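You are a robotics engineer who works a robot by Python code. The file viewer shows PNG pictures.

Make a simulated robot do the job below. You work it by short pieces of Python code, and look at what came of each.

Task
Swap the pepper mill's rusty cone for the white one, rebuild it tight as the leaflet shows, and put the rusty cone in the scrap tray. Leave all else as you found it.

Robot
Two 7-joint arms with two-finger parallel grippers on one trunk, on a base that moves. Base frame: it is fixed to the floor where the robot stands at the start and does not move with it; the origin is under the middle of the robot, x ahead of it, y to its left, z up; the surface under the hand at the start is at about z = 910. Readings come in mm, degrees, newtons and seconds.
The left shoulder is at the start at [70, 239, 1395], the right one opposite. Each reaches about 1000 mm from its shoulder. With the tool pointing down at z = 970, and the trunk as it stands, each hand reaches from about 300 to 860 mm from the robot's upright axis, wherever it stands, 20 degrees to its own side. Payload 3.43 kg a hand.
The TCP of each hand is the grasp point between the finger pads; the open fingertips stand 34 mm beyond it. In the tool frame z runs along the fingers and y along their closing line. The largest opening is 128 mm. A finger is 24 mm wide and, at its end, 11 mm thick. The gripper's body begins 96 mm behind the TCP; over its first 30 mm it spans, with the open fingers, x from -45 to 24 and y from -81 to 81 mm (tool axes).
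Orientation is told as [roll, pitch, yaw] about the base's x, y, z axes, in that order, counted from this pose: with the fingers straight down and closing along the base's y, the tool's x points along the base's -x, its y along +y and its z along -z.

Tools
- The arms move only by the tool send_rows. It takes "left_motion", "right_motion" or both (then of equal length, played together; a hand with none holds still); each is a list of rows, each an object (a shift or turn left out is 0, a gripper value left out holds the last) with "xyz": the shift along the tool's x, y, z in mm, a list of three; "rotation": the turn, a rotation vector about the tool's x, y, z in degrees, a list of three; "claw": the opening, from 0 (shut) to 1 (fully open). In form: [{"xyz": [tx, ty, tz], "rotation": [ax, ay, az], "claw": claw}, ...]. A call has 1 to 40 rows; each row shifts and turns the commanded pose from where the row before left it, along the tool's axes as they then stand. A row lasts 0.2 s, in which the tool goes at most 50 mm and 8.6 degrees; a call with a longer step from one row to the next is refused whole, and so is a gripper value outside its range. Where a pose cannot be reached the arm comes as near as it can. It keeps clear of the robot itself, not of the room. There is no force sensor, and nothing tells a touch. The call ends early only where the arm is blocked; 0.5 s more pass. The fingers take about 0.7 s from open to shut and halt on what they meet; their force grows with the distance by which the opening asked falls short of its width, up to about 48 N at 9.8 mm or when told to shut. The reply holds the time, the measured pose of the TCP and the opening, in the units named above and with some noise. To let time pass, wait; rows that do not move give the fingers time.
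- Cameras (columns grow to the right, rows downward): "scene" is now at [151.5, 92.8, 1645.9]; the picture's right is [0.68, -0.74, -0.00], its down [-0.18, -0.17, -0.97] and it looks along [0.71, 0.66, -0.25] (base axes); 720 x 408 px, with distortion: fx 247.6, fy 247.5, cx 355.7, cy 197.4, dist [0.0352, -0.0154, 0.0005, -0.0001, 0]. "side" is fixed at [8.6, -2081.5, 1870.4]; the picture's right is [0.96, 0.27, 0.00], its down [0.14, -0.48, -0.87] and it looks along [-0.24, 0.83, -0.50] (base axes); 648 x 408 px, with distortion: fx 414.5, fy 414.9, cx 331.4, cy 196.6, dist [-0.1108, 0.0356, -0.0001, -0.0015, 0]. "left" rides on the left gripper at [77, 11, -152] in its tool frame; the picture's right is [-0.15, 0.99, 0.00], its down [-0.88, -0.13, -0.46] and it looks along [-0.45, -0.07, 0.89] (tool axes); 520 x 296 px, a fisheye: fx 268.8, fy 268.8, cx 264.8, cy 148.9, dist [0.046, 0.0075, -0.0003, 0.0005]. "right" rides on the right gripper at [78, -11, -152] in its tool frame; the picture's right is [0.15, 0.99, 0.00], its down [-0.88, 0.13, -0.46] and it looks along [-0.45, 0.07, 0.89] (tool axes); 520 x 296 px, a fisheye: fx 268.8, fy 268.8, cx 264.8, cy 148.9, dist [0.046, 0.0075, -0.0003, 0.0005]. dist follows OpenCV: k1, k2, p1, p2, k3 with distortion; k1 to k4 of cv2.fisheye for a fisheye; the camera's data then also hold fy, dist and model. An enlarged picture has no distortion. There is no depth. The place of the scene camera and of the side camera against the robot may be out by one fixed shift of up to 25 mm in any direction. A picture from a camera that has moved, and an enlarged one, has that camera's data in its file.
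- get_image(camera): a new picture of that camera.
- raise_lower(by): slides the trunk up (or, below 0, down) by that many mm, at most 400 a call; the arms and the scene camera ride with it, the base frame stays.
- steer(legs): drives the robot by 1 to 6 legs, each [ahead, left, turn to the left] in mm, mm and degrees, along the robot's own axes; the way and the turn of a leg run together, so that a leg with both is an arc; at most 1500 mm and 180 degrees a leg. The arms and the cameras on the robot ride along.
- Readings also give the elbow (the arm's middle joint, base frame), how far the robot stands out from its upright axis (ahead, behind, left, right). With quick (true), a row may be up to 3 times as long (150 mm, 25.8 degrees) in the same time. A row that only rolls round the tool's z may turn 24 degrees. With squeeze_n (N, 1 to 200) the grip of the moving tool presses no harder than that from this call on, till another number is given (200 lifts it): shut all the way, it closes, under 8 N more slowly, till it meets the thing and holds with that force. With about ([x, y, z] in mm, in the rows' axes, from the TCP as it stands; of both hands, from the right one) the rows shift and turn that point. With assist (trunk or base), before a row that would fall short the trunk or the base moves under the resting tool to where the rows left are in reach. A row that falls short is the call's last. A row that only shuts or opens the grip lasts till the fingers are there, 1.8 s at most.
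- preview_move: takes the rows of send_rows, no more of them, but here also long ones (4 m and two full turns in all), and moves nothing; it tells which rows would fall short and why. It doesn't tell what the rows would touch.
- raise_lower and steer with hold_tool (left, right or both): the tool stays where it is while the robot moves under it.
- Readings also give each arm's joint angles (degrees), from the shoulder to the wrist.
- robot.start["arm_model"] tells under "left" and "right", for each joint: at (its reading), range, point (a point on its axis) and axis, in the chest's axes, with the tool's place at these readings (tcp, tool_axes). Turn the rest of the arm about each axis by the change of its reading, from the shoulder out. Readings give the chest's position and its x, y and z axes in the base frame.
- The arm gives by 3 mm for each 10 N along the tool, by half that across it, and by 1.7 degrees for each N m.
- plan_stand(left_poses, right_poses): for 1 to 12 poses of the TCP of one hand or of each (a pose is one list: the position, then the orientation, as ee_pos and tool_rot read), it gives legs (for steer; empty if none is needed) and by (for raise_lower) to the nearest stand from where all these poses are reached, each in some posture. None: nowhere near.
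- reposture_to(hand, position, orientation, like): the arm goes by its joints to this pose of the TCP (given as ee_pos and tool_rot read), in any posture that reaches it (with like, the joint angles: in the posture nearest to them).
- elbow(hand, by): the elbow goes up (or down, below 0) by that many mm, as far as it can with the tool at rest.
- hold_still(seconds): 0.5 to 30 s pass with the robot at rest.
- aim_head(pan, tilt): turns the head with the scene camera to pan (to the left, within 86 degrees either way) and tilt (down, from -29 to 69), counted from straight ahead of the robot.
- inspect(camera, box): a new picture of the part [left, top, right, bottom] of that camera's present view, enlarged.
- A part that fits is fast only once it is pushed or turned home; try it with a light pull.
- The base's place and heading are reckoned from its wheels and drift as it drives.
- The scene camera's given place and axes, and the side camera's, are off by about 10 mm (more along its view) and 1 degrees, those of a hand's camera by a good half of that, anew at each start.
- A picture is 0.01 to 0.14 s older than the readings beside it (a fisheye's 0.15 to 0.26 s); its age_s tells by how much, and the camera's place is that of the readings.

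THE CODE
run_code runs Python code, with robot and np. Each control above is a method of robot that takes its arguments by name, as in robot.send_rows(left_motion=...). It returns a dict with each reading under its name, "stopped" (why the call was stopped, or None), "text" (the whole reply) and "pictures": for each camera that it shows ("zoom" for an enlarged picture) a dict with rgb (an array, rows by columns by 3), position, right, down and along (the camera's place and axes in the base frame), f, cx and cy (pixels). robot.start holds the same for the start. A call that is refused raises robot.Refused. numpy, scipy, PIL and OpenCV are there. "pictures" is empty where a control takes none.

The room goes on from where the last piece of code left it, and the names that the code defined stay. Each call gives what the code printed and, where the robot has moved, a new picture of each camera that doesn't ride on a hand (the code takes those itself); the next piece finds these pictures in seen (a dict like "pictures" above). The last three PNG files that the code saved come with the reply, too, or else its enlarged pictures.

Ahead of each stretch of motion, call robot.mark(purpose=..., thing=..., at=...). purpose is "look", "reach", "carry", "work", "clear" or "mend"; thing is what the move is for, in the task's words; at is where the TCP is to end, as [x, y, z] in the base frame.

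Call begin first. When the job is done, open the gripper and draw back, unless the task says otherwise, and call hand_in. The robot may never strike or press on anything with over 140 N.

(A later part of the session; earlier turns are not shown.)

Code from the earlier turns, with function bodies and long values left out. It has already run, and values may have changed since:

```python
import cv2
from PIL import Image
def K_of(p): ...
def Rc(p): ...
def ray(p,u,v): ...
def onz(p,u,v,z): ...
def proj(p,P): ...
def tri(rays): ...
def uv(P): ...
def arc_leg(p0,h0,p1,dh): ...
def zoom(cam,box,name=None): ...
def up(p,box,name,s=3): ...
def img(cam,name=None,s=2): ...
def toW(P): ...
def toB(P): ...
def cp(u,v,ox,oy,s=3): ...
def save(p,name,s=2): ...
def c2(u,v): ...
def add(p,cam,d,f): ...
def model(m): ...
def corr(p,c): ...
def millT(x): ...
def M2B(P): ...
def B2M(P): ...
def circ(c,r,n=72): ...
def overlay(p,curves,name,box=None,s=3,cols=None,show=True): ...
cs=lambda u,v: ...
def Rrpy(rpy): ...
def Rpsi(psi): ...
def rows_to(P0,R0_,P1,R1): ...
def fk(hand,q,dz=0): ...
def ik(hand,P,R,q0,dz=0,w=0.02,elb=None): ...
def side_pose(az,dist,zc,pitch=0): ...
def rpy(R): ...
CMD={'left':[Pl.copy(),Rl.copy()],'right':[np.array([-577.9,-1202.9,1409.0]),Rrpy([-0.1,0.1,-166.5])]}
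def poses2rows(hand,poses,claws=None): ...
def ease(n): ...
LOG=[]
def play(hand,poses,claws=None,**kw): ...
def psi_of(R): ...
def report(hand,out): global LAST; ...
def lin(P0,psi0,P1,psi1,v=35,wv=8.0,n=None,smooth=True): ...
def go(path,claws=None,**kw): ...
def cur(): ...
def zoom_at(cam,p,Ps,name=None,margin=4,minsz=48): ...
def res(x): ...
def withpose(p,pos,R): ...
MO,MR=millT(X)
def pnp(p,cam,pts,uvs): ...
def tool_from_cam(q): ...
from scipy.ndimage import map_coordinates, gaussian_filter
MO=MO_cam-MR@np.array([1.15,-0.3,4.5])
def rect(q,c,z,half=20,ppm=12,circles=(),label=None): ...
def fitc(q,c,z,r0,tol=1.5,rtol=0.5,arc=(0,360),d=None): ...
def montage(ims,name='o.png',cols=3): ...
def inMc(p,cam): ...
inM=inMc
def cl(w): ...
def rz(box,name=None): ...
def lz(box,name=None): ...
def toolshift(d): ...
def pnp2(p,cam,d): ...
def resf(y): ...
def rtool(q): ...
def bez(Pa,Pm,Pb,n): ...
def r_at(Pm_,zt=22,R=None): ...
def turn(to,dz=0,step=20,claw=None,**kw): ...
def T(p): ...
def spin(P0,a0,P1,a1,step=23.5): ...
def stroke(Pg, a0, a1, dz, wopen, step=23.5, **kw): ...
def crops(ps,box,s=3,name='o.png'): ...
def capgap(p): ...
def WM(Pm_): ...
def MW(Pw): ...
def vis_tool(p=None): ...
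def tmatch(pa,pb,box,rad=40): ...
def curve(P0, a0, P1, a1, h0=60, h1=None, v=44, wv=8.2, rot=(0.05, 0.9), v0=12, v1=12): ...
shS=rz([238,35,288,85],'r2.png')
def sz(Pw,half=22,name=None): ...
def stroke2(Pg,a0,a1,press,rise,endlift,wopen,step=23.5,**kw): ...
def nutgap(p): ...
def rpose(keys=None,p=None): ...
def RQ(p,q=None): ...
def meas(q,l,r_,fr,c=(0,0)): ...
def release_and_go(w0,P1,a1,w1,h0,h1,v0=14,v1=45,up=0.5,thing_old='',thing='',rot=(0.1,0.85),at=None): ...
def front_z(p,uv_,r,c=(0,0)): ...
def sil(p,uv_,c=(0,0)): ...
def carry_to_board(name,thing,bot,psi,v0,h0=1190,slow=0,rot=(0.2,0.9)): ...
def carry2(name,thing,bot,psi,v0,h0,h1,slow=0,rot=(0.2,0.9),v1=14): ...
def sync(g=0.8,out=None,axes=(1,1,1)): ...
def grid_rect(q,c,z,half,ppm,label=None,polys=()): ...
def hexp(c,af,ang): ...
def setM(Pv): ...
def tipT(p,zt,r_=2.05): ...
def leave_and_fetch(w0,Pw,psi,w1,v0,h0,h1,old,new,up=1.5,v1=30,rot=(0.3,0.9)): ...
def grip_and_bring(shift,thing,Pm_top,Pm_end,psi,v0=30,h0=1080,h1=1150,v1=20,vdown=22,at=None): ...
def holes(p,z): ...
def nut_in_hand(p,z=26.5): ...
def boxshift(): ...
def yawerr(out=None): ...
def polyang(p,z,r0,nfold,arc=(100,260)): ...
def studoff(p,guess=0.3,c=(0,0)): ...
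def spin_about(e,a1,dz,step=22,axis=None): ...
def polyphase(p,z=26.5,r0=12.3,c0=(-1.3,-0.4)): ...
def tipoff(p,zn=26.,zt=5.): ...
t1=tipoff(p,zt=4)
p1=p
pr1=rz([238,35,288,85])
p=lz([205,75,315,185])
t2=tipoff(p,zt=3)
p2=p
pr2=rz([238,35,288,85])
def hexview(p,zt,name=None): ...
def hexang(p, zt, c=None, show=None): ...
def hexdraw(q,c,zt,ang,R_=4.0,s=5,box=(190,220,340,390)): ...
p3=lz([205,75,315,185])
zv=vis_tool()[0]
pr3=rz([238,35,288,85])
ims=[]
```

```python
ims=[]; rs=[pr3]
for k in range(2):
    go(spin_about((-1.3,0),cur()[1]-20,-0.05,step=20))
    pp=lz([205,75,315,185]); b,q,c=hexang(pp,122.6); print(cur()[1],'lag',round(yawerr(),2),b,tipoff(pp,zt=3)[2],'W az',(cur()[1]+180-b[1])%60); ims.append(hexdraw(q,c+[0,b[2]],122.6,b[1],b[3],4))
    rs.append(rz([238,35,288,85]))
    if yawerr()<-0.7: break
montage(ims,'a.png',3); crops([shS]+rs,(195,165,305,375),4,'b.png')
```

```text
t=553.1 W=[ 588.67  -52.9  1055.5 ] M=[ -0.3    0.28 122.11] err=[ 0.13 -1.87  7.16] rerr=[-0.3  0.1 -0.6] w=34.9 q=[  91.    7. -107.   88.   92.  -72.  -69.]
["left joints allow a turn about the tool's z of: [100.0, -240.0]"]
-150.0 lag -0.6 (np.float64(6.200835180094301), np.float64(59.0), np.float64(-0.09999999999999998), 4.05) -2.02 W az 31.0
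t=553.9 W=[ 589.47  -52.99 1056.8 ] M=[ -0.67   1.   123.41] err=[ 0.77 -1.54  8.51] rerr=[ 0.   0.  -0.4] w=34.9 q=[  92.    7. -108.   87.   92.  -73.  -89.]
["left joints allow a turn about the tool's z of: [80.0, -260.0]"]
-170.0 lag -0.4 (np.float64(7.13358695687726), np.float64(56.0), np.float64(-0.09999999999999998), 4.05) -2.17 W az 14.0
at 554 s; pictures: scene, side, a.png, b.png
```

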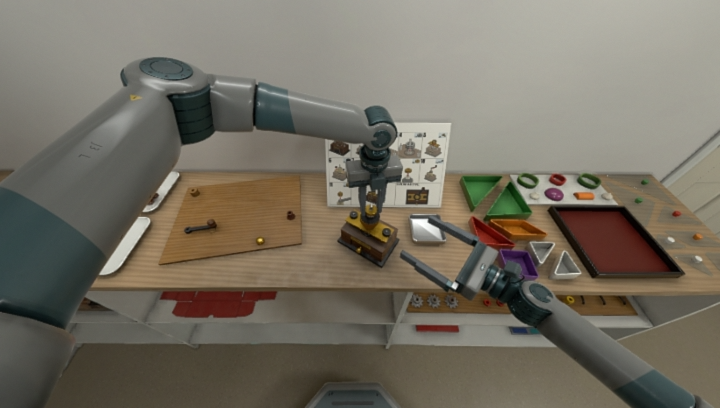

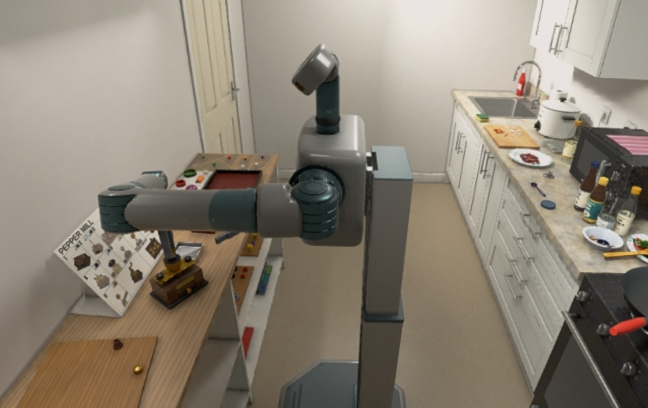

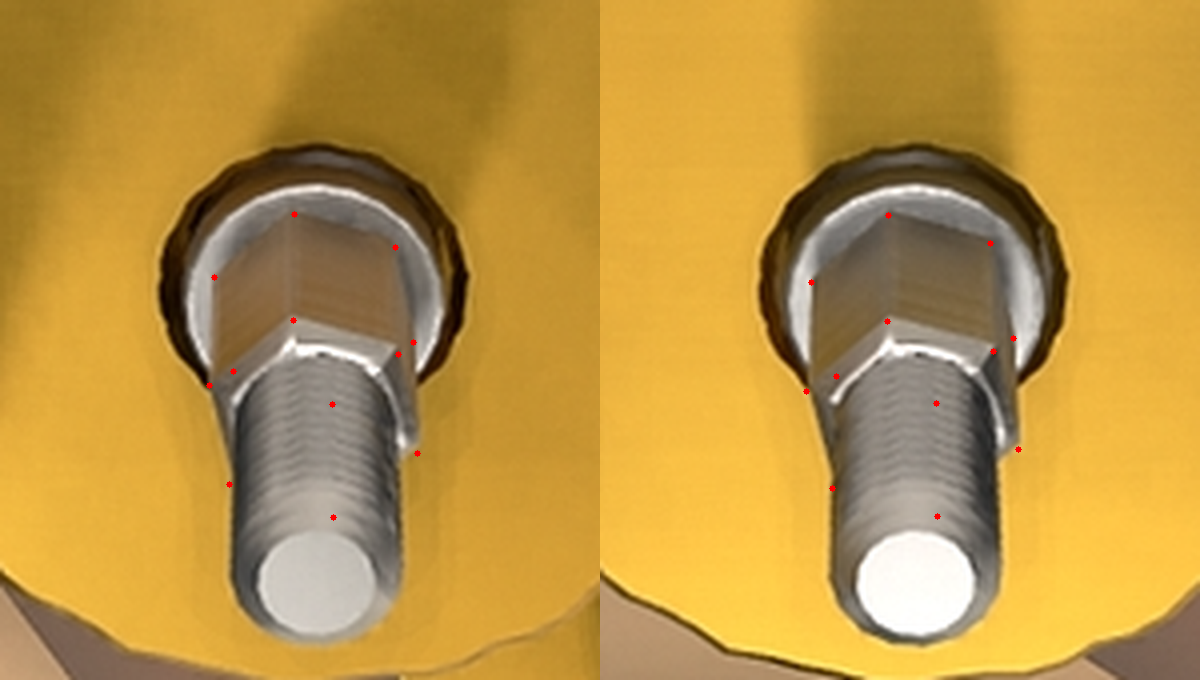

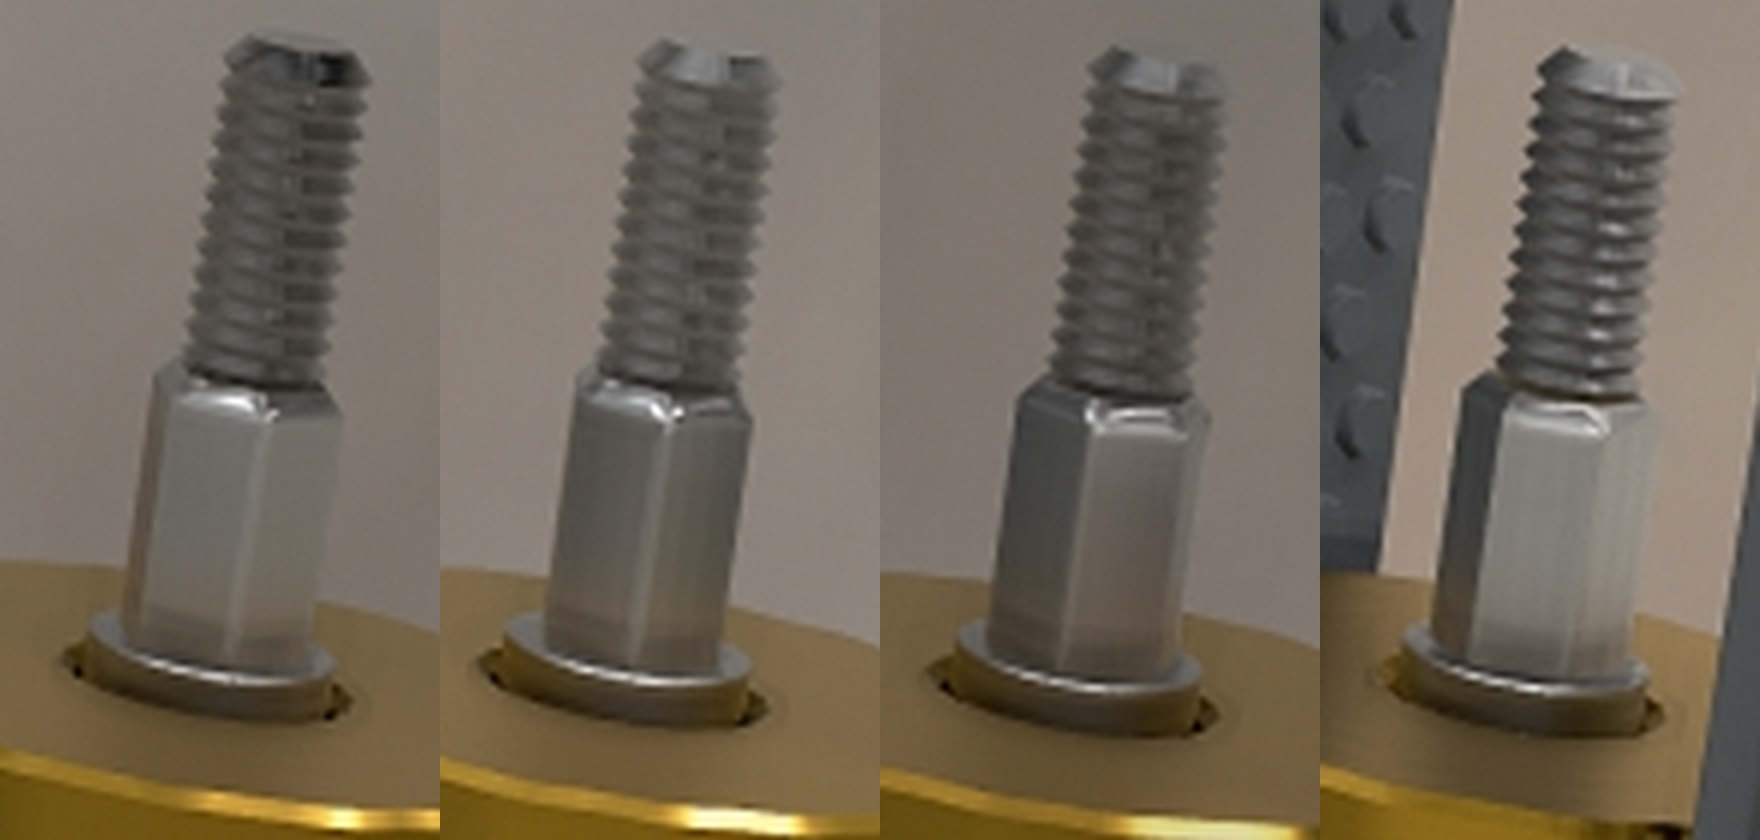

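```python
P,a=cur(); CMDsave=CMD['left'][0].copy(); P0=P-np.array([0,0,3.2])
CMD['left'][0]=P0; path=spin_about((-1.3,0),a-50,0,step=13); CMD['left'][0]=CMDsave
go([(P0,a)]+path)
pp=lz([205,75,315,185]); b,q,c=hexang(pp,122.6); print(cur()[1],'lag',round(yawerr(),2),b,tipoff(pp,zt=3),'W az',(cur()[1]+180-b[1])%60)
montage([hexdraw(q,c+[0,b[2]],122.6,b[1],b[3],5)],'a.png',3); pN=pp
pr=rz([238,35,288,85],'b.png'); print(vis_tool()[0])
```

```text
t=555.6 W=[ 587.39  -54.76 1056.  ] M=[  1.95   0.26 122.61] err=[-1.02 -2.24 10.91] rerr=[ 0.1  0.1 -0.6] w=34.9 q=[  91.    7. -107.   87.   91.  -74. -139.]
["left joints allow a turn about the tool's z of: [30.0, -310.0]"]
-220.0 lag -0.6 (np.float64(5.0028951286934), np.float64(47.0), np.float64(5.551115123125783e-17), 4.05) (array([-1.24, -0.4 , 17.3 ]), array([-2.15, -0.39,  2.05]), np.float64(-1.87)) W az 33.0
[ -1.72   0.47 121.97]
at 556 s; pictures: scene, side, a.png, b.png
```

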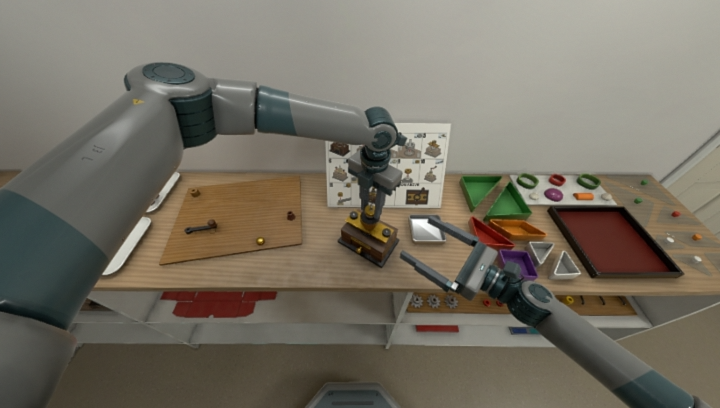

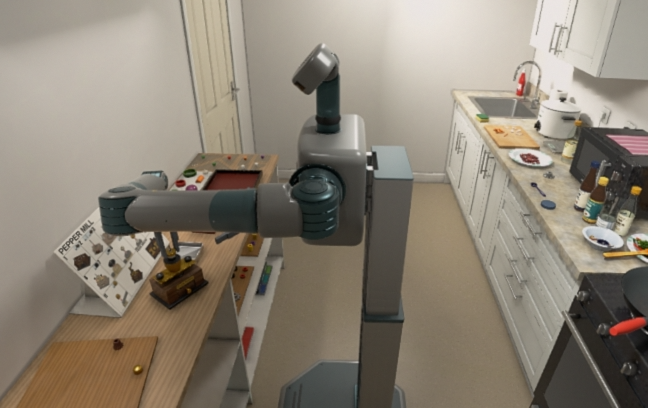

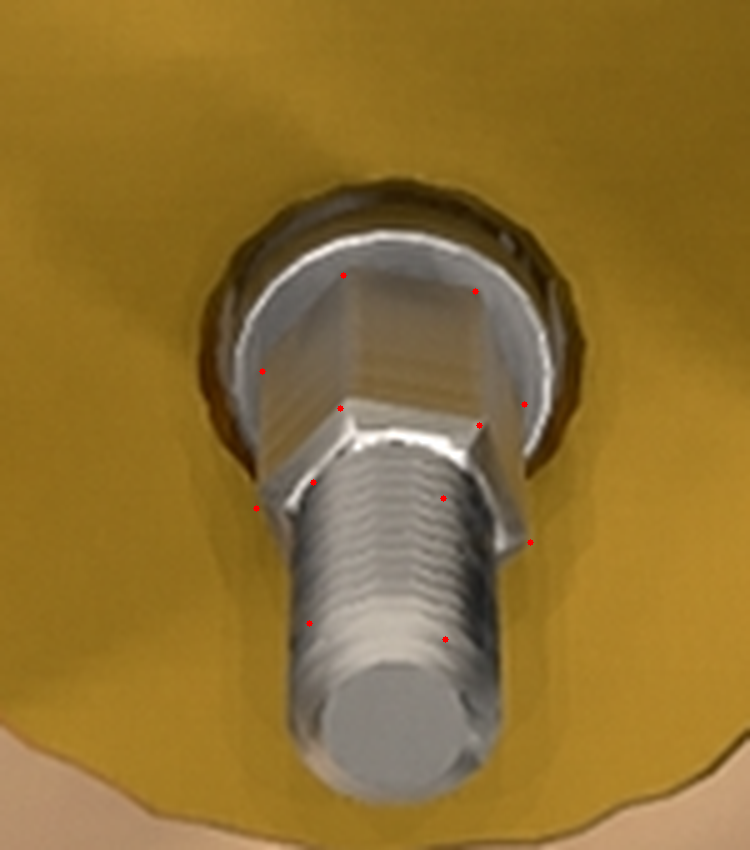

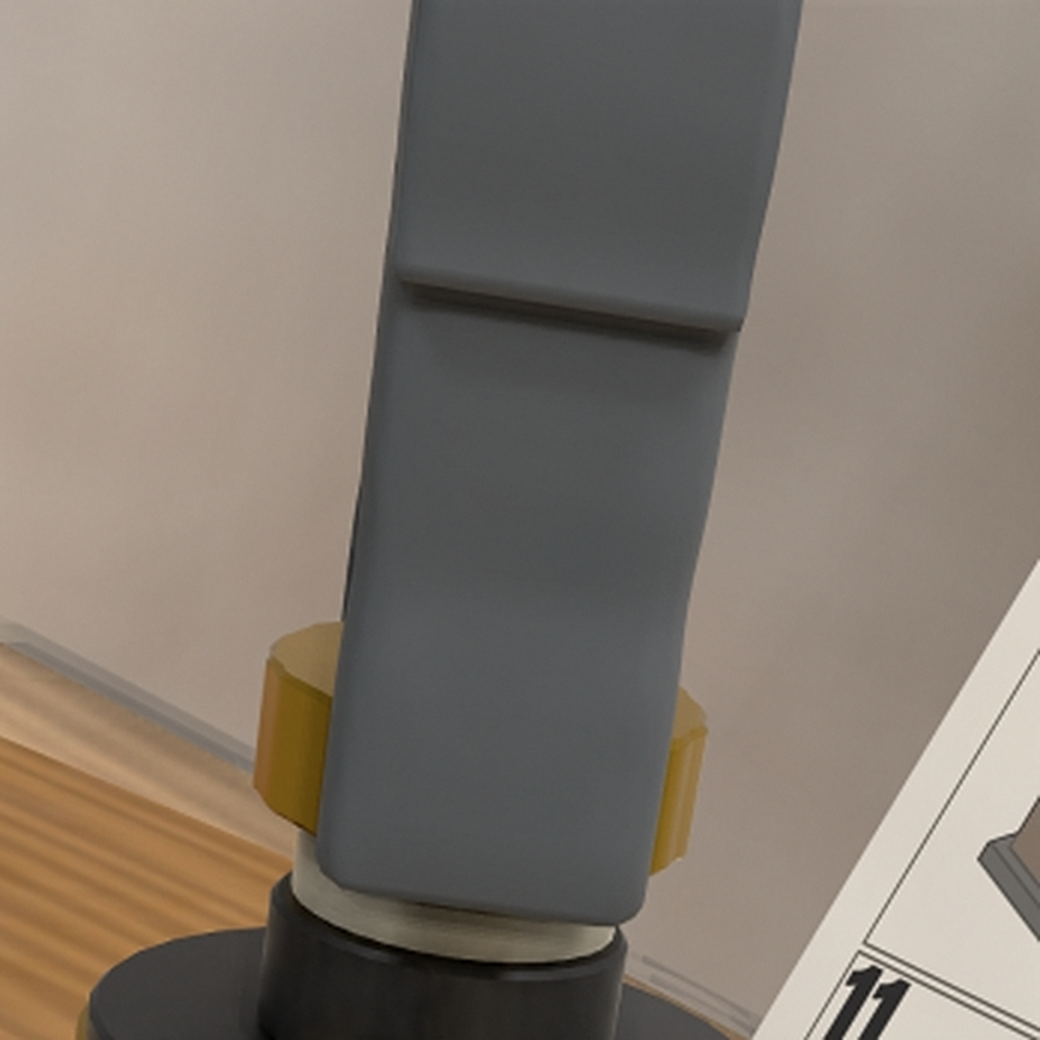

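```python
P,a=cur(); robot.mark(purpose="clear",thing="brass nut",at=list(map(float,M2B([0,0,172]))))
P=P+np.array([0,0,9.8]); go([(P,a),(P,a)],[None,cl(43)])
sync(0.5,axes=(1,1,0))
P,a=cur(); P1=toB([632.8,523.8,906.5]); robot.mark(purpose="reach",thing="crank",at=list(map(float,P1)))
path=curve(P,a,P1,-80,h0=1150,h1=1080,v0=45,v1=50,rot=(0.1,0.85)); n=len(path); k=n//2
r=go(path,[None]*(k-2)+list(np.linspace(cl(43),cl(28),5))+[None]*(n-k-3))
p=lz([190,30,330,200],'a.png'); q=T(p)
print(fitc(q,(25,0),25.5,10.3,tol=4,rtol=0.5))
pS=rz([238,35,288,85],'b.png')
```

```text
t=556.6 W=[ 587.85  -54.15 1056.5 ] M=[  1.19   0.3  123.11] err=[-0.56 -1.63  1.61] rerr=[0.1 0.  0.2] w=42.9 q=[  91.    7. -106.   88.   91.  -74. -139.]
["left joints allow a turn about the tool's z of: [30.0, -310.0]"]
t=564.3 W=[632.85 523.98 906.6 ] M=[-503.5  -285.27  -26.79] err=[0.05 0.18 0.1 ] rerr=[ 0.1  0.1 -0.1] w=27.8 q=[  80.   53. -114.   68.   96.  -57.  -65.]
["left joints allow a turn about the tool's z of: [100.0, -240.0]"]
[24.71  0.29 10.17]
at 564 s; pictures: scene, side, a.png, b.png
```

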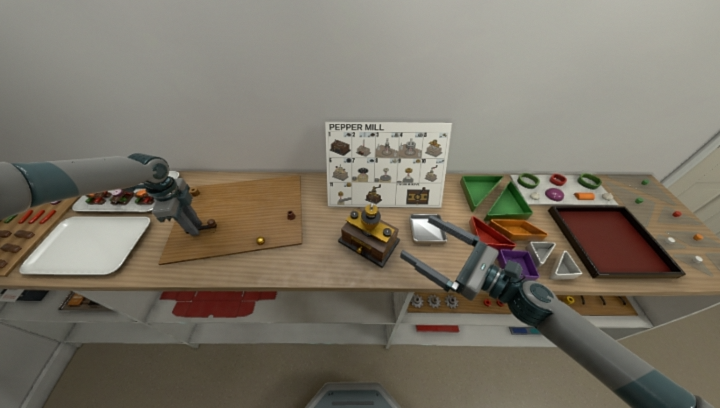

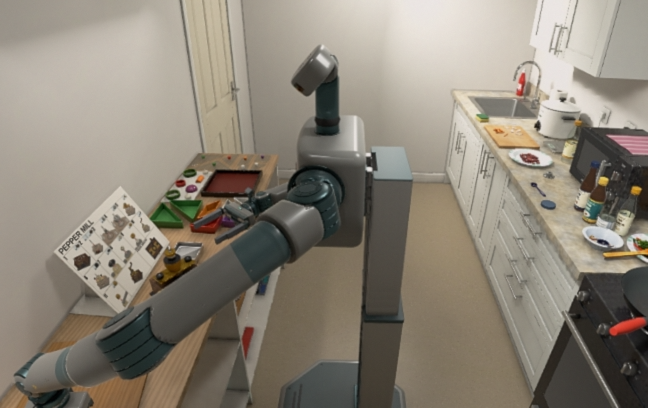

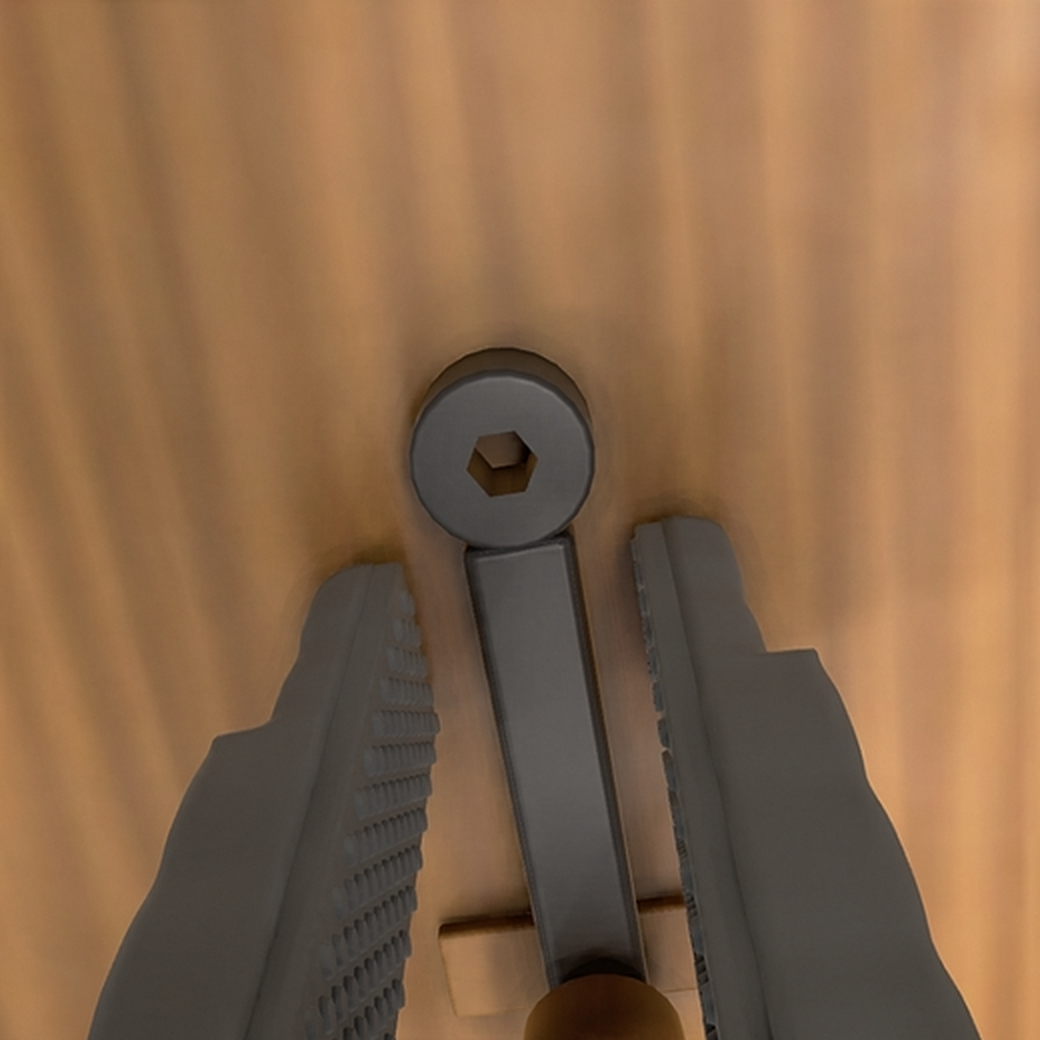

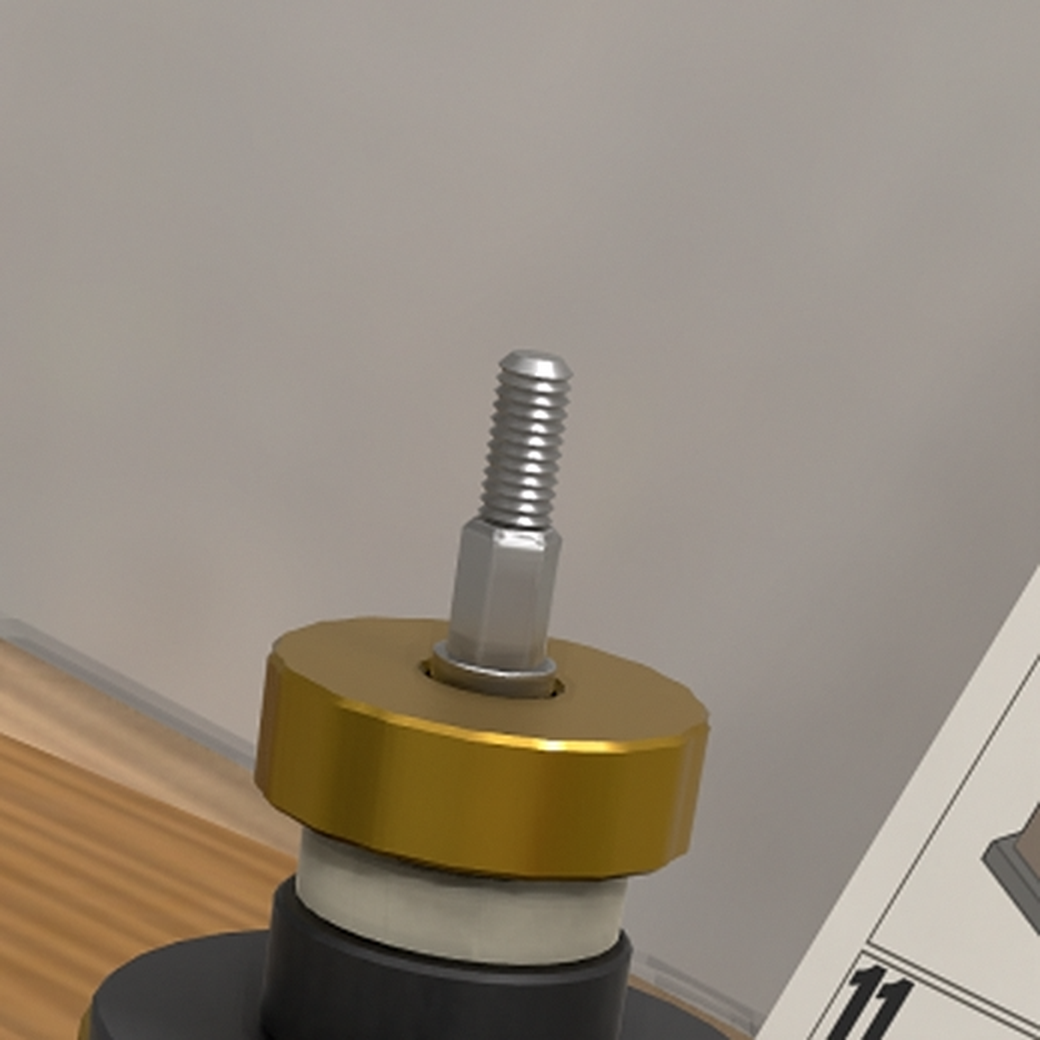

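```python
psiC=-60.5
def tcp_for(hubM,e,psi): return B2M(M2B(hubM)-Rpsi(psi)@np.r_[e,0])
Pt=tcp_for([-0.3,1.2,161],(24.7,0),psiC); print(Pt)
r=grip_and_bring([0,0.55,0.7],"crank",Pt,None,psiC,v0=30,h0=1110,h1=1160,v1=22,at=tcp_for([0,0,134],(24.7,0),psiC))
p=lz([205,35,315,145],'a.png'); q=T(p); zt=B2M(LAST['left_ee_pos'])[2]
print('hub',fitc(q,(24.7,0),24.7,10.2,tol=3,rtol=0.4),'nut',fitc(q,(24.7,0),zt-96.3,17.3,tol=4,rtol=0,arc=(-110,110)))
pr=rz([238,15,288,65],'b.png'); print(vis_tool()[0])
```

```text
[ 10.74  23.3  161.  ]
t=564.9 W=[633.92 524.13 907.5 ] M=[-504.22 -284.47  -25.89] err=[0.58 0.24 1.7 ] rerr=[ 0.2  0.1 -0.1] w=12.7 q=[  79.   53. -114.   68.   97.  -57.  -65.]
["left joints allow a turn about the tool's z of: [100.0, -240.0]"]
[(-379, -210, 133), (-346, -190, 146), (-311, -169, 157), (-275, -148, 167), (-240, -127, 176), (-204, -105, 183), (-170, -85, 189), (-136, -65, 193), (-104, -45, 196), (-74, -28, 198), (-47, -11, 198), (-23, 3, 196), (-3, 15, 193), (11, 23, 184), (11, 23, 169), (11, 23, 161)]
t=570.8 W=[ 601.81  -75.53 1094.6 ] M=[ 11.13  23.83 161.21] err=[ 0.22 -0.62  0.21] rerr=[0.2 0.  0. ] w=12.7 q=[  96.    3. -108.   84.   98.  -73.   18.]
["left joints allow a turn about the tool's z of: [190.0, -160.0]"]
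hub [25.81 -0.25 10.51] nut [27.32 -0.64 17.3 ]
[ 11.07  23.53 160.81]
at 571 s; pictures: scene, side, a.png, b.png
```

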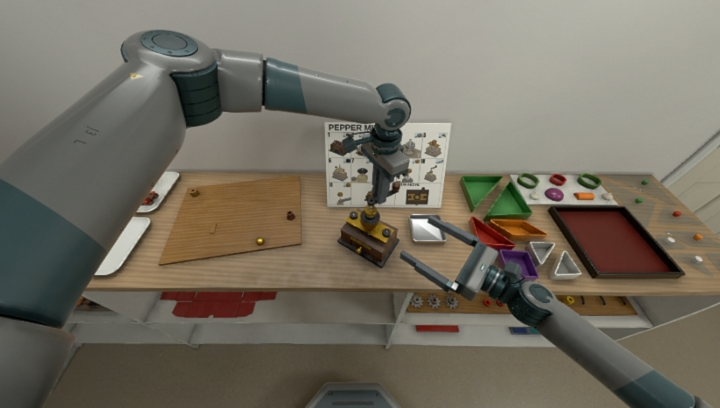

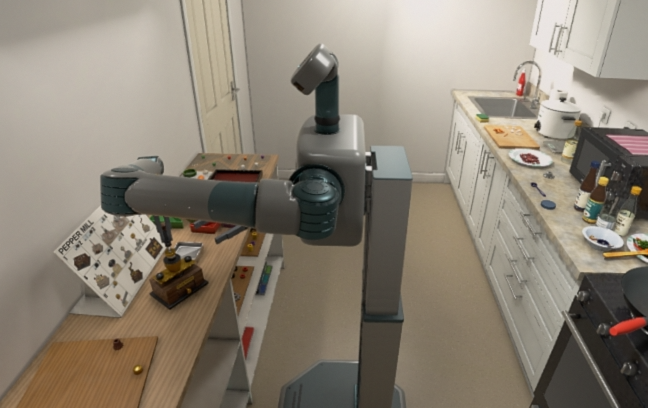

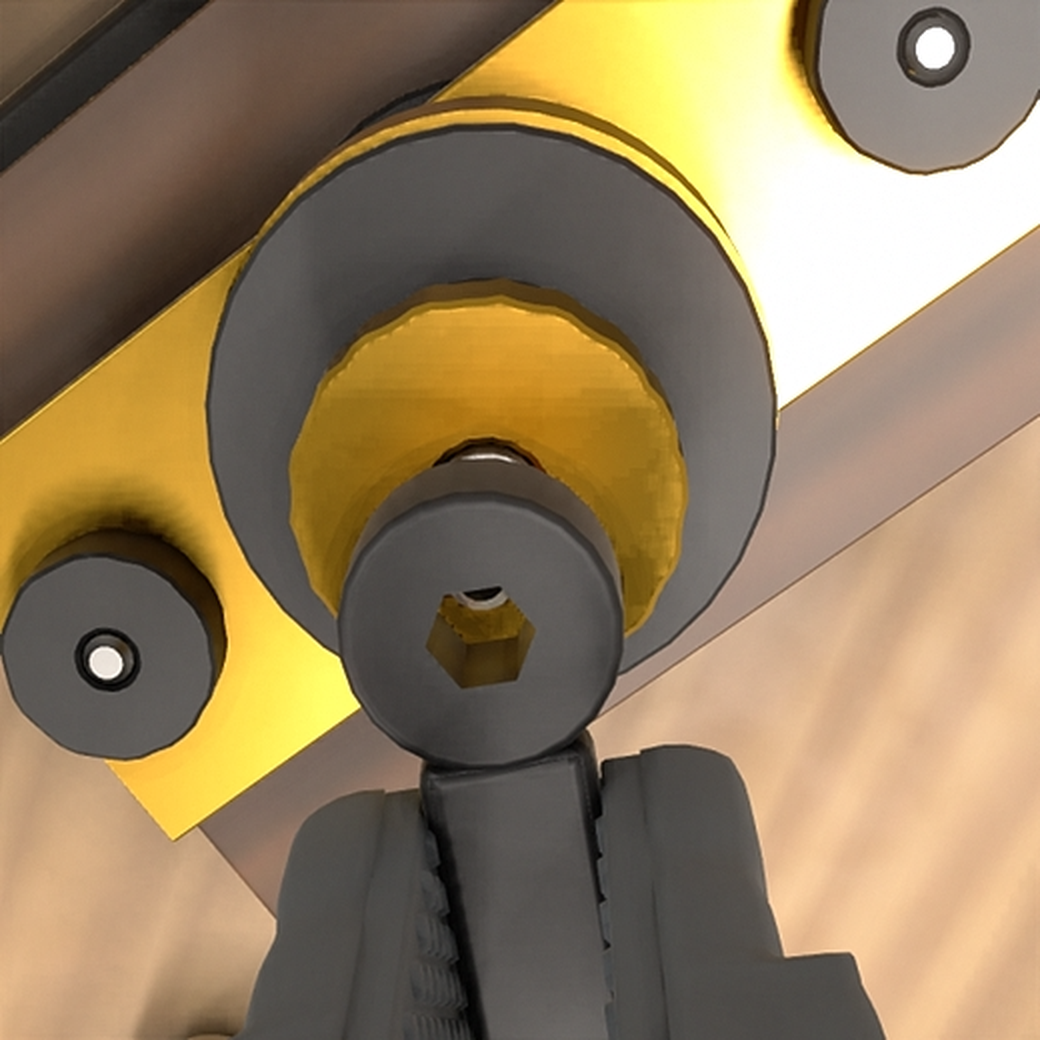

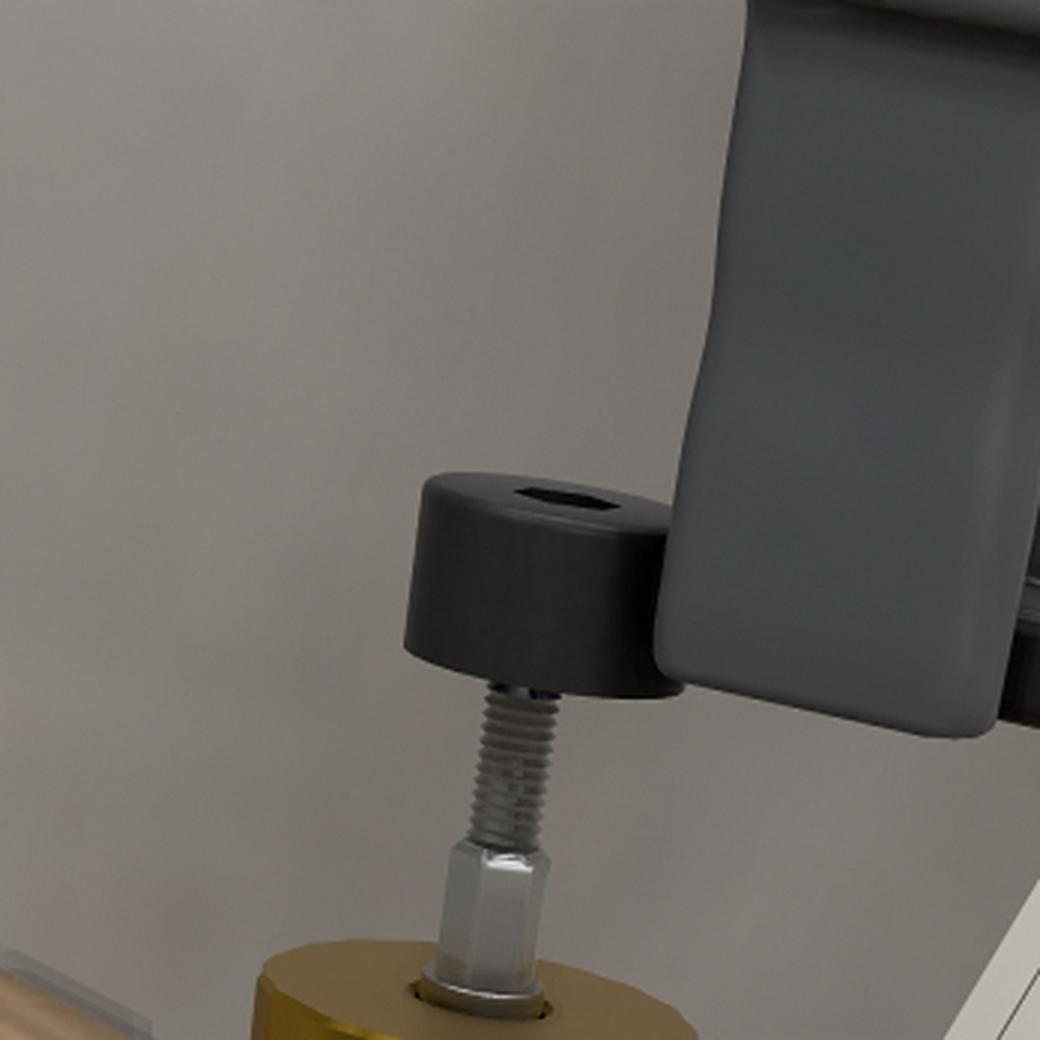

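```python
qq=inM(pr,'right')
print('shaft',meas(qq,(483,715),(558,722),[(521,700)]), meas(qq,(468,832),(542,840),[(505,850)]))
print('hub left',sil(qq,c2(421,490)),sil(qq,c2(404.5,640)),'hole',sil(qq,c2(514,491)),sil(qq,c2(620,506)))
print('hub front z',front_z(qq,c2(560,527),10.5,(0,2.5)),front_z(qq,c2(545,690),10.5,(0,2.5)),'nut front', )
for z in (23.5,24.7,26):
    print(z,fitc(q,(25.8,-.25),z,10.3,tol=2,rtol=0.4))
hp=np.array([onz(q,*c2(*u),24.5)[:2] for u in [(442,597),(501,585),(535,628),(517,680),(461,688),(425,648)]]); print(hp.round(2),hp.mean(0))
d=hp-hp.mean(0); print(np.degrees(np.arctan2(d[:,1],d[:,0]))%60,np.hypot(*d.T))
print('tip',fitc(q,(27.3,-.6),zt-121.8,2.05,tol=1.2,rtol=0,arc=(130,230)),fitc(q,(27.3,-.6),zt-120.8,3,tol=1.2,rtol=0,arc=(135,225)))
print('nut hole',fitc(q,(27.3,-.6),zt-96.3,5.96,tol=1.2,rtol=0,arc=(-35,35)), 'lid',fitc(q,(27.3,-.6),zt-66.5,28.8,tol=3,rtol=0,arc=(-110,110)))
print(Rpsi(psiC).T@MR)
montage([grid_rect(q,(25.8,-.25),24.5,12,36),rect(q,(25.8,-.25),zt-121.8,12,36,[(27.3,-.64,2.05),(27.3,-.64,3)])],'a.png',2)
```

```text
shaft (array([ 2.9 , -0.93]), [119.5]) (array([ 2.91, -0.87]), [108.4])
hub left (10.685458250547088, 132.7215337434262) (10.541267161300162, 122.02686526683937) hole (3.7620606353650197, 133.66676651277282) (4.28047610277941, 133.8394692879948)
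hub front z 132.9881558193222 121.69300802607216 nut front
23.5 [26.62 -0.05 10.67]
24.7 [25.8  -0.23 10.5 ]
26 [25.43 -0.32 10.58]
[[29.59 -2.44]
 [29.79  2.03]
 [26.18  4.  ]
 [22.44  2.01]
 [22.49 -2.27]
 [25.97 -4.39]] [26.08 -0.18]
[27.24 30.77 28.6  29.02 30.28 28.57] [4.18 4.32 4.17 4.25 4.15 4.22]
tip [26.93 -0.38  2.05] [27.65 -0.62  3.  ]
nut hole [26.69 -0.34  5.96] lid [27.42 -0.37 28.8 ]
[[-0.45 -0.89  0.  ]
 [-0.89  0.45  0.  ]
 [ 0.    0.   -1.  ]]
at 571 s; pictures: a.png
```

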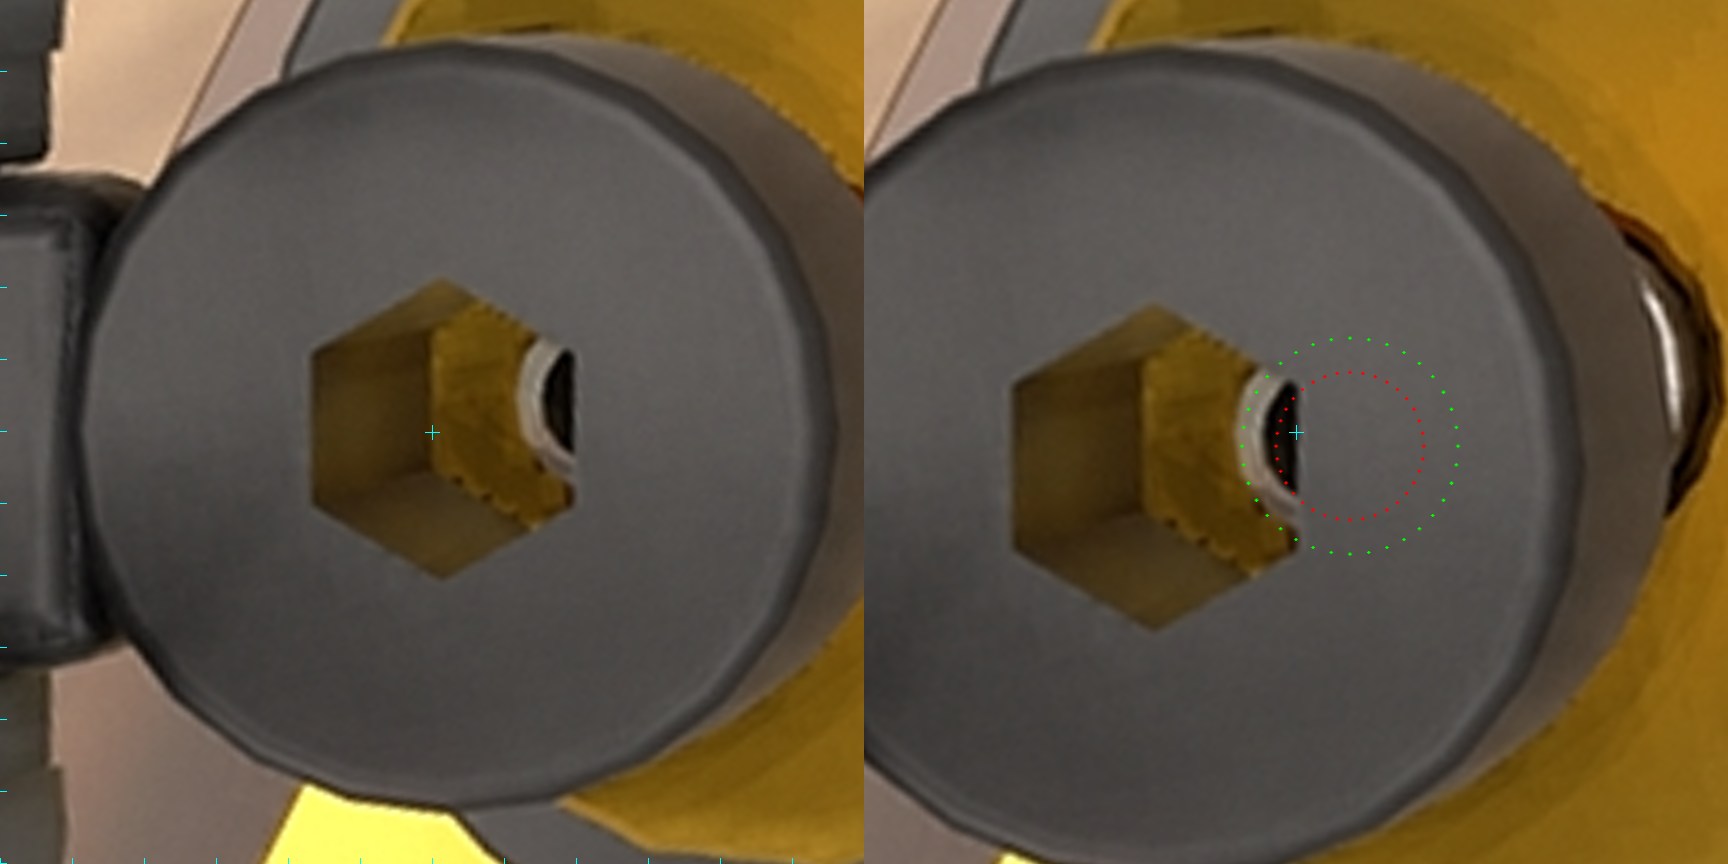

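```python
P,a=cur(); zc=B2M(P)[2]
hub=P+Rpsi(a)@np.array([27.0,-0.15,0]); a1=-61.0; e=np.array([26.05,0,0])
def at_z(z,aa=a1): return np.r_[(hub-Rpsi(aa)@e)[:2],MO[2]+z]
robot.mark(purpose="carry",thing="crank",at=list(map(float,at_z(134))))
go([(at_z(160),a1)]+lin(at_z(160),a1,at_z(141),a1,n=5,smooth=False))
ez=B2M(LAST['left_ee_pos'])[2]-141; print('ez',ez)
if ez<1.8:
    go(lin(at_z(141),a1,at_z(131.5),a1,n=3,smooth=False))
p=lz([205,35,315,145],'a.png'); pr=rz([238,35,288,85],'b.png'); print(vis_tool()[0])
```

```text
t=572.7 W=[ 601.23  -75.39 1075.2 ] M=[ 11.34  23.26 141.81] err=[ 0.43 -1.12  0.81] rerr=[ 0.1  0.1 -0. ] w=12.7 q=[  94.    3. -109.   83.   96.  -72.   17.]
["left joints allow a turn about the tool's z of: [180.0, -160.0]"]
ez 0.8055203141234415
t=573.5 W=[ 600.33  -74.86 1071.3 ] M=[ 11.4   22.22 137.91] err=[-0.47 -0.59  6.41] rerr=[-0.   0.2  0. ] w=12.7 q=[  94.    3. -109.   82.   96.  -72.   17.]
["left joints allow a turn about the tool's z of: [180.0, -160.0]"]
[ 10.58  22.2  138.14]
at 573 s; pictures: scene, side, a.png, b.png
```

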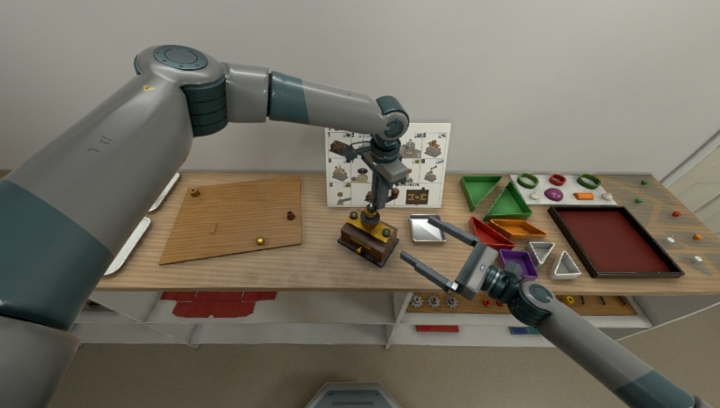

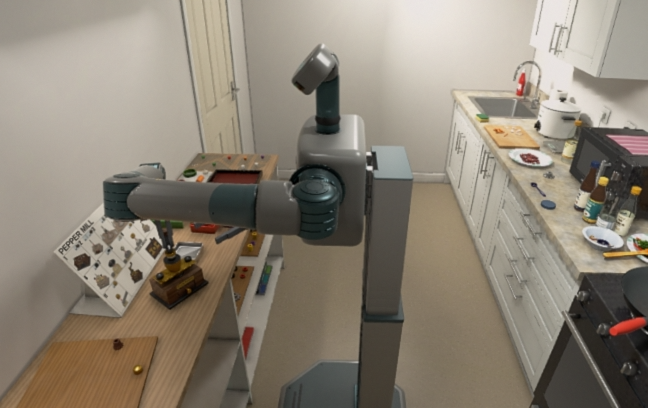

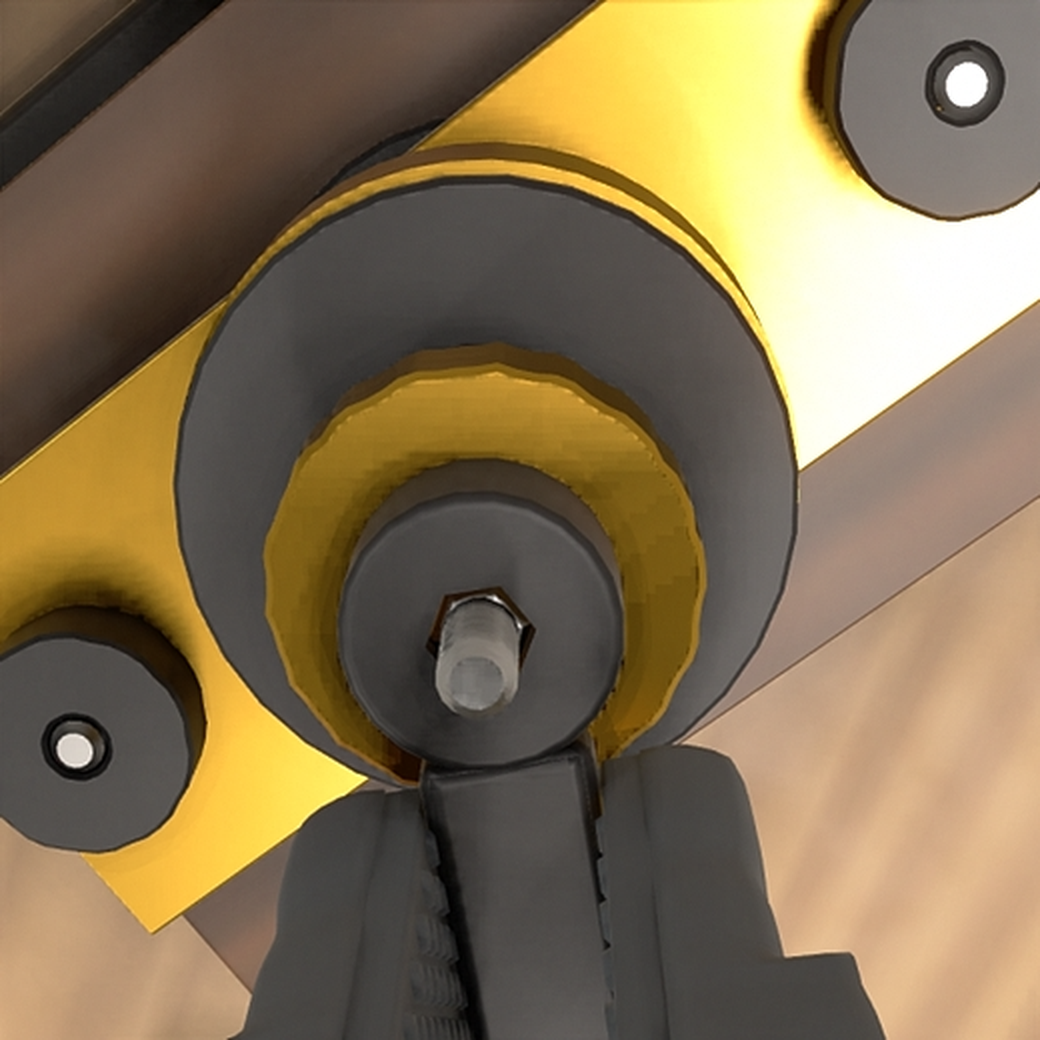

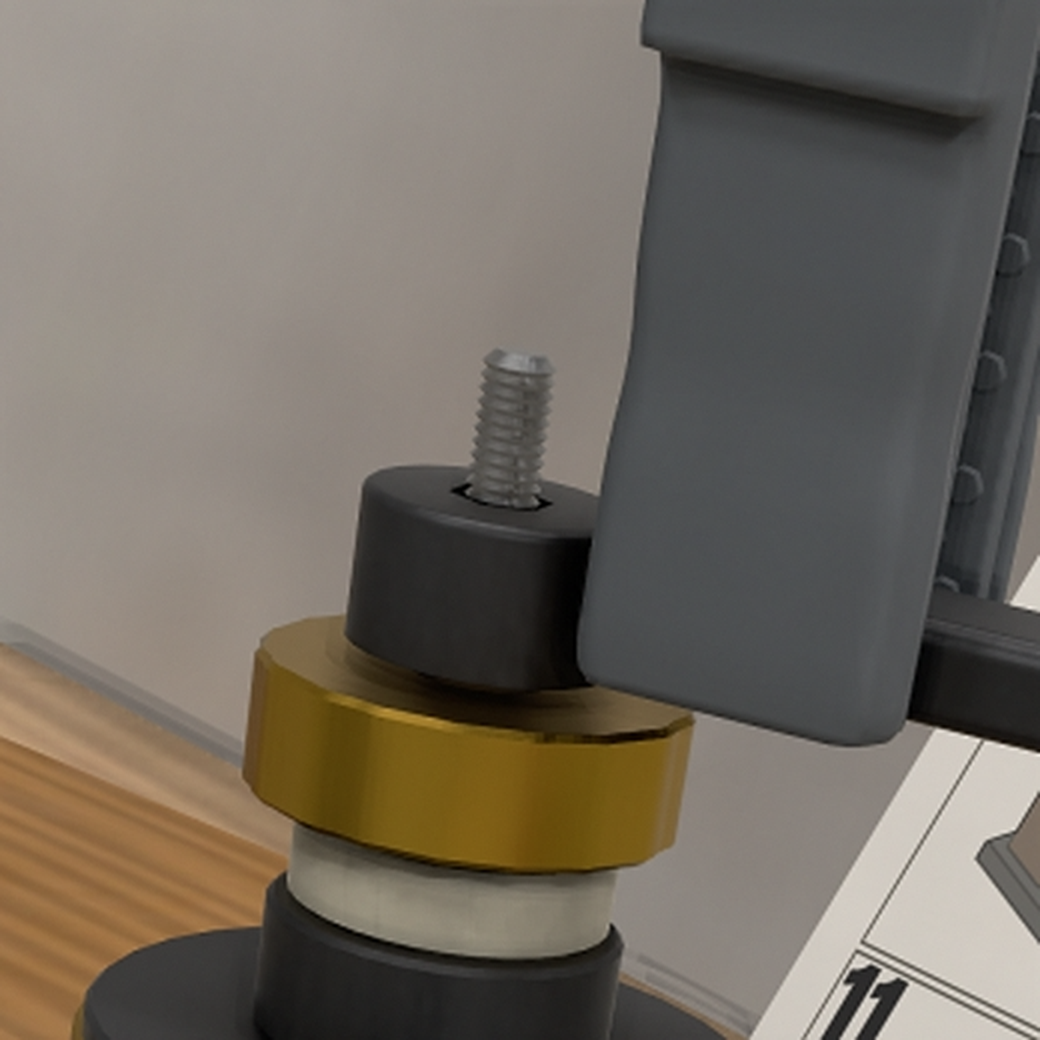

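```python
prC=pr
allp=[(k,v) for k,v in list(globals().items()) if isinstance(v,dict) and 'rgb' in v and 'f' in v and not k.startswith('q') and v['rgb'].shape[:2]==(520,520)]
seenid=set(); ims=[]
for k,v in allp:
    if id(v['rgb']) in seenid: continue
    seenid.add(id(v['rgb'])); im=cv2.resize(v['rgb'],(170,170),interpolation=cv2.INTER_AREA).copy(); cv2.putText(im,k,(2,14),0,.5,(255,255,0),1,cv2.LINE_AA); ims.append(im)
print(len(ims)); montage(ims,'a.png',10)
for i,(h,c,o) in enumerate(LOG[:28]):
    print(i,h,np.round(B2M(c[0]),1),o[h+'_gripper_width'],o[h+'_joint angles'][-1], np.round(B2M(o[h+'_ee_pos']),1))
import os; print(sorted(os.listdir('.'))[-60:])
```

```text
95
0 right [174.  -10.5  98.8] 128.3 64.4 [173.9 -11.7  99.4]
1 left [  1.5  -3.3 246.3] 127.9 -48.7 [  0.9  -2.9 246.9]
2 left [  1.5  -3.3 206.3] 96.0 -158.9 [  2.2  -3.1 207.4]
3 left [  0.7   1.2 147. ] 35.9 -164.7 [  0.6   0.6 146.8]
4 left [  0.1   1.6 147. ] 24.1 -135.3 [ -0.3   1.8 146.8]
5 right [ 20.3  79.6 128.8] 46.4 94.6 [ 21.8  79.6 129. ]
6 right [ 20.3  79.7 128.8] 21.8 94.6 [ 21.5  79.3 128.9]
7 left [  0.1   1.6 147. ] 23.0 -45.1 [  1.3   2.3 146.4]
8 left [  0.1   1.6 147.5] 23.0 139.8 [ -0.2   1.5 147.1]
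9 left [  0.1   1.6 150. ] 23.9 161.8 [  0.7   1.7 149.7]
10 left [  0.1   1.6 151.5] 23.3 162.1 [ -1.    0.8 151.6]
11 left [  0.1   1.6 152.5] 23.3 162.2 [ -0.2   1.4 153.2]
12 left [  0.1   1.6 153.5] 24.5 162.8 [ -0.1   0.9 155.2]
13 left [  0.1   1.6 179.5] 24.5 163.3 [ -0.7   0.2 182.2]
14 left [-291.  -199.9  -30.9] 24.5 60.4 [-290.4 -201.8  -27.3]
15 left [-291.  -199.9  -34.9] 24.5 60.3 [-290.3 -201.8  -27.3]
16 left [-291.  -199.9  -28.9] 38.3 60.0 [-291.6 -200.3  -28.3]
17 left [  0.   1. 172.] 46.6 17.9 [ -0.5   1.3 173.5]
18 left [  0.3   1.2 120.8] 46.6 14.9 [ -0.3  -0.2 122.1]
19 left [  0.3   1.2 120.8] 32.6 14.8 [  0.1   1.4 122.7]
20 left [  0.3   1.2 121. ] 32.6 72.9 [  0.2   1.6 123. ]
21 left [ -0.   26.3 133.6] 26.2 41.4 [ -2.4  26.  134.1]
22 left [ -0.   26.3 133.6] 13.0 41.5 [ -1.9  26.  134. ]
23 right [174.  -10.5  98.8] 128.1 77.8 [173.1 -10.7  97.8]
24 left [ -0.   26.3 165.6] 13.0 41.8 [ -0.8  25.6 167.4]
25 left [-503.  -285.3  -30.9] 13.0 -65.7 [-504.9 -285.7  -27.8]
26 left [-503.  -285.3  -28.4] 27.9 -65.8 [-503.3 -285.2  -27.2]
27 left [  0.2   0.8 120.5] 46.3 -162.7 [  1.    1.5 121.3]
['.link', '.mark', '.new', '.shown', 'a.png', 'b.png', 'c.png', 'l.png', 'l1.png', 'l2.png', 'm.png', 'now.json', 'o.png', 'o2.png', 'pics', 'printed.txt', 'r.png', 'r2.png', 's.png', 'side2.png', 'z1.png']
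at 573 s; pictures: a.png
```

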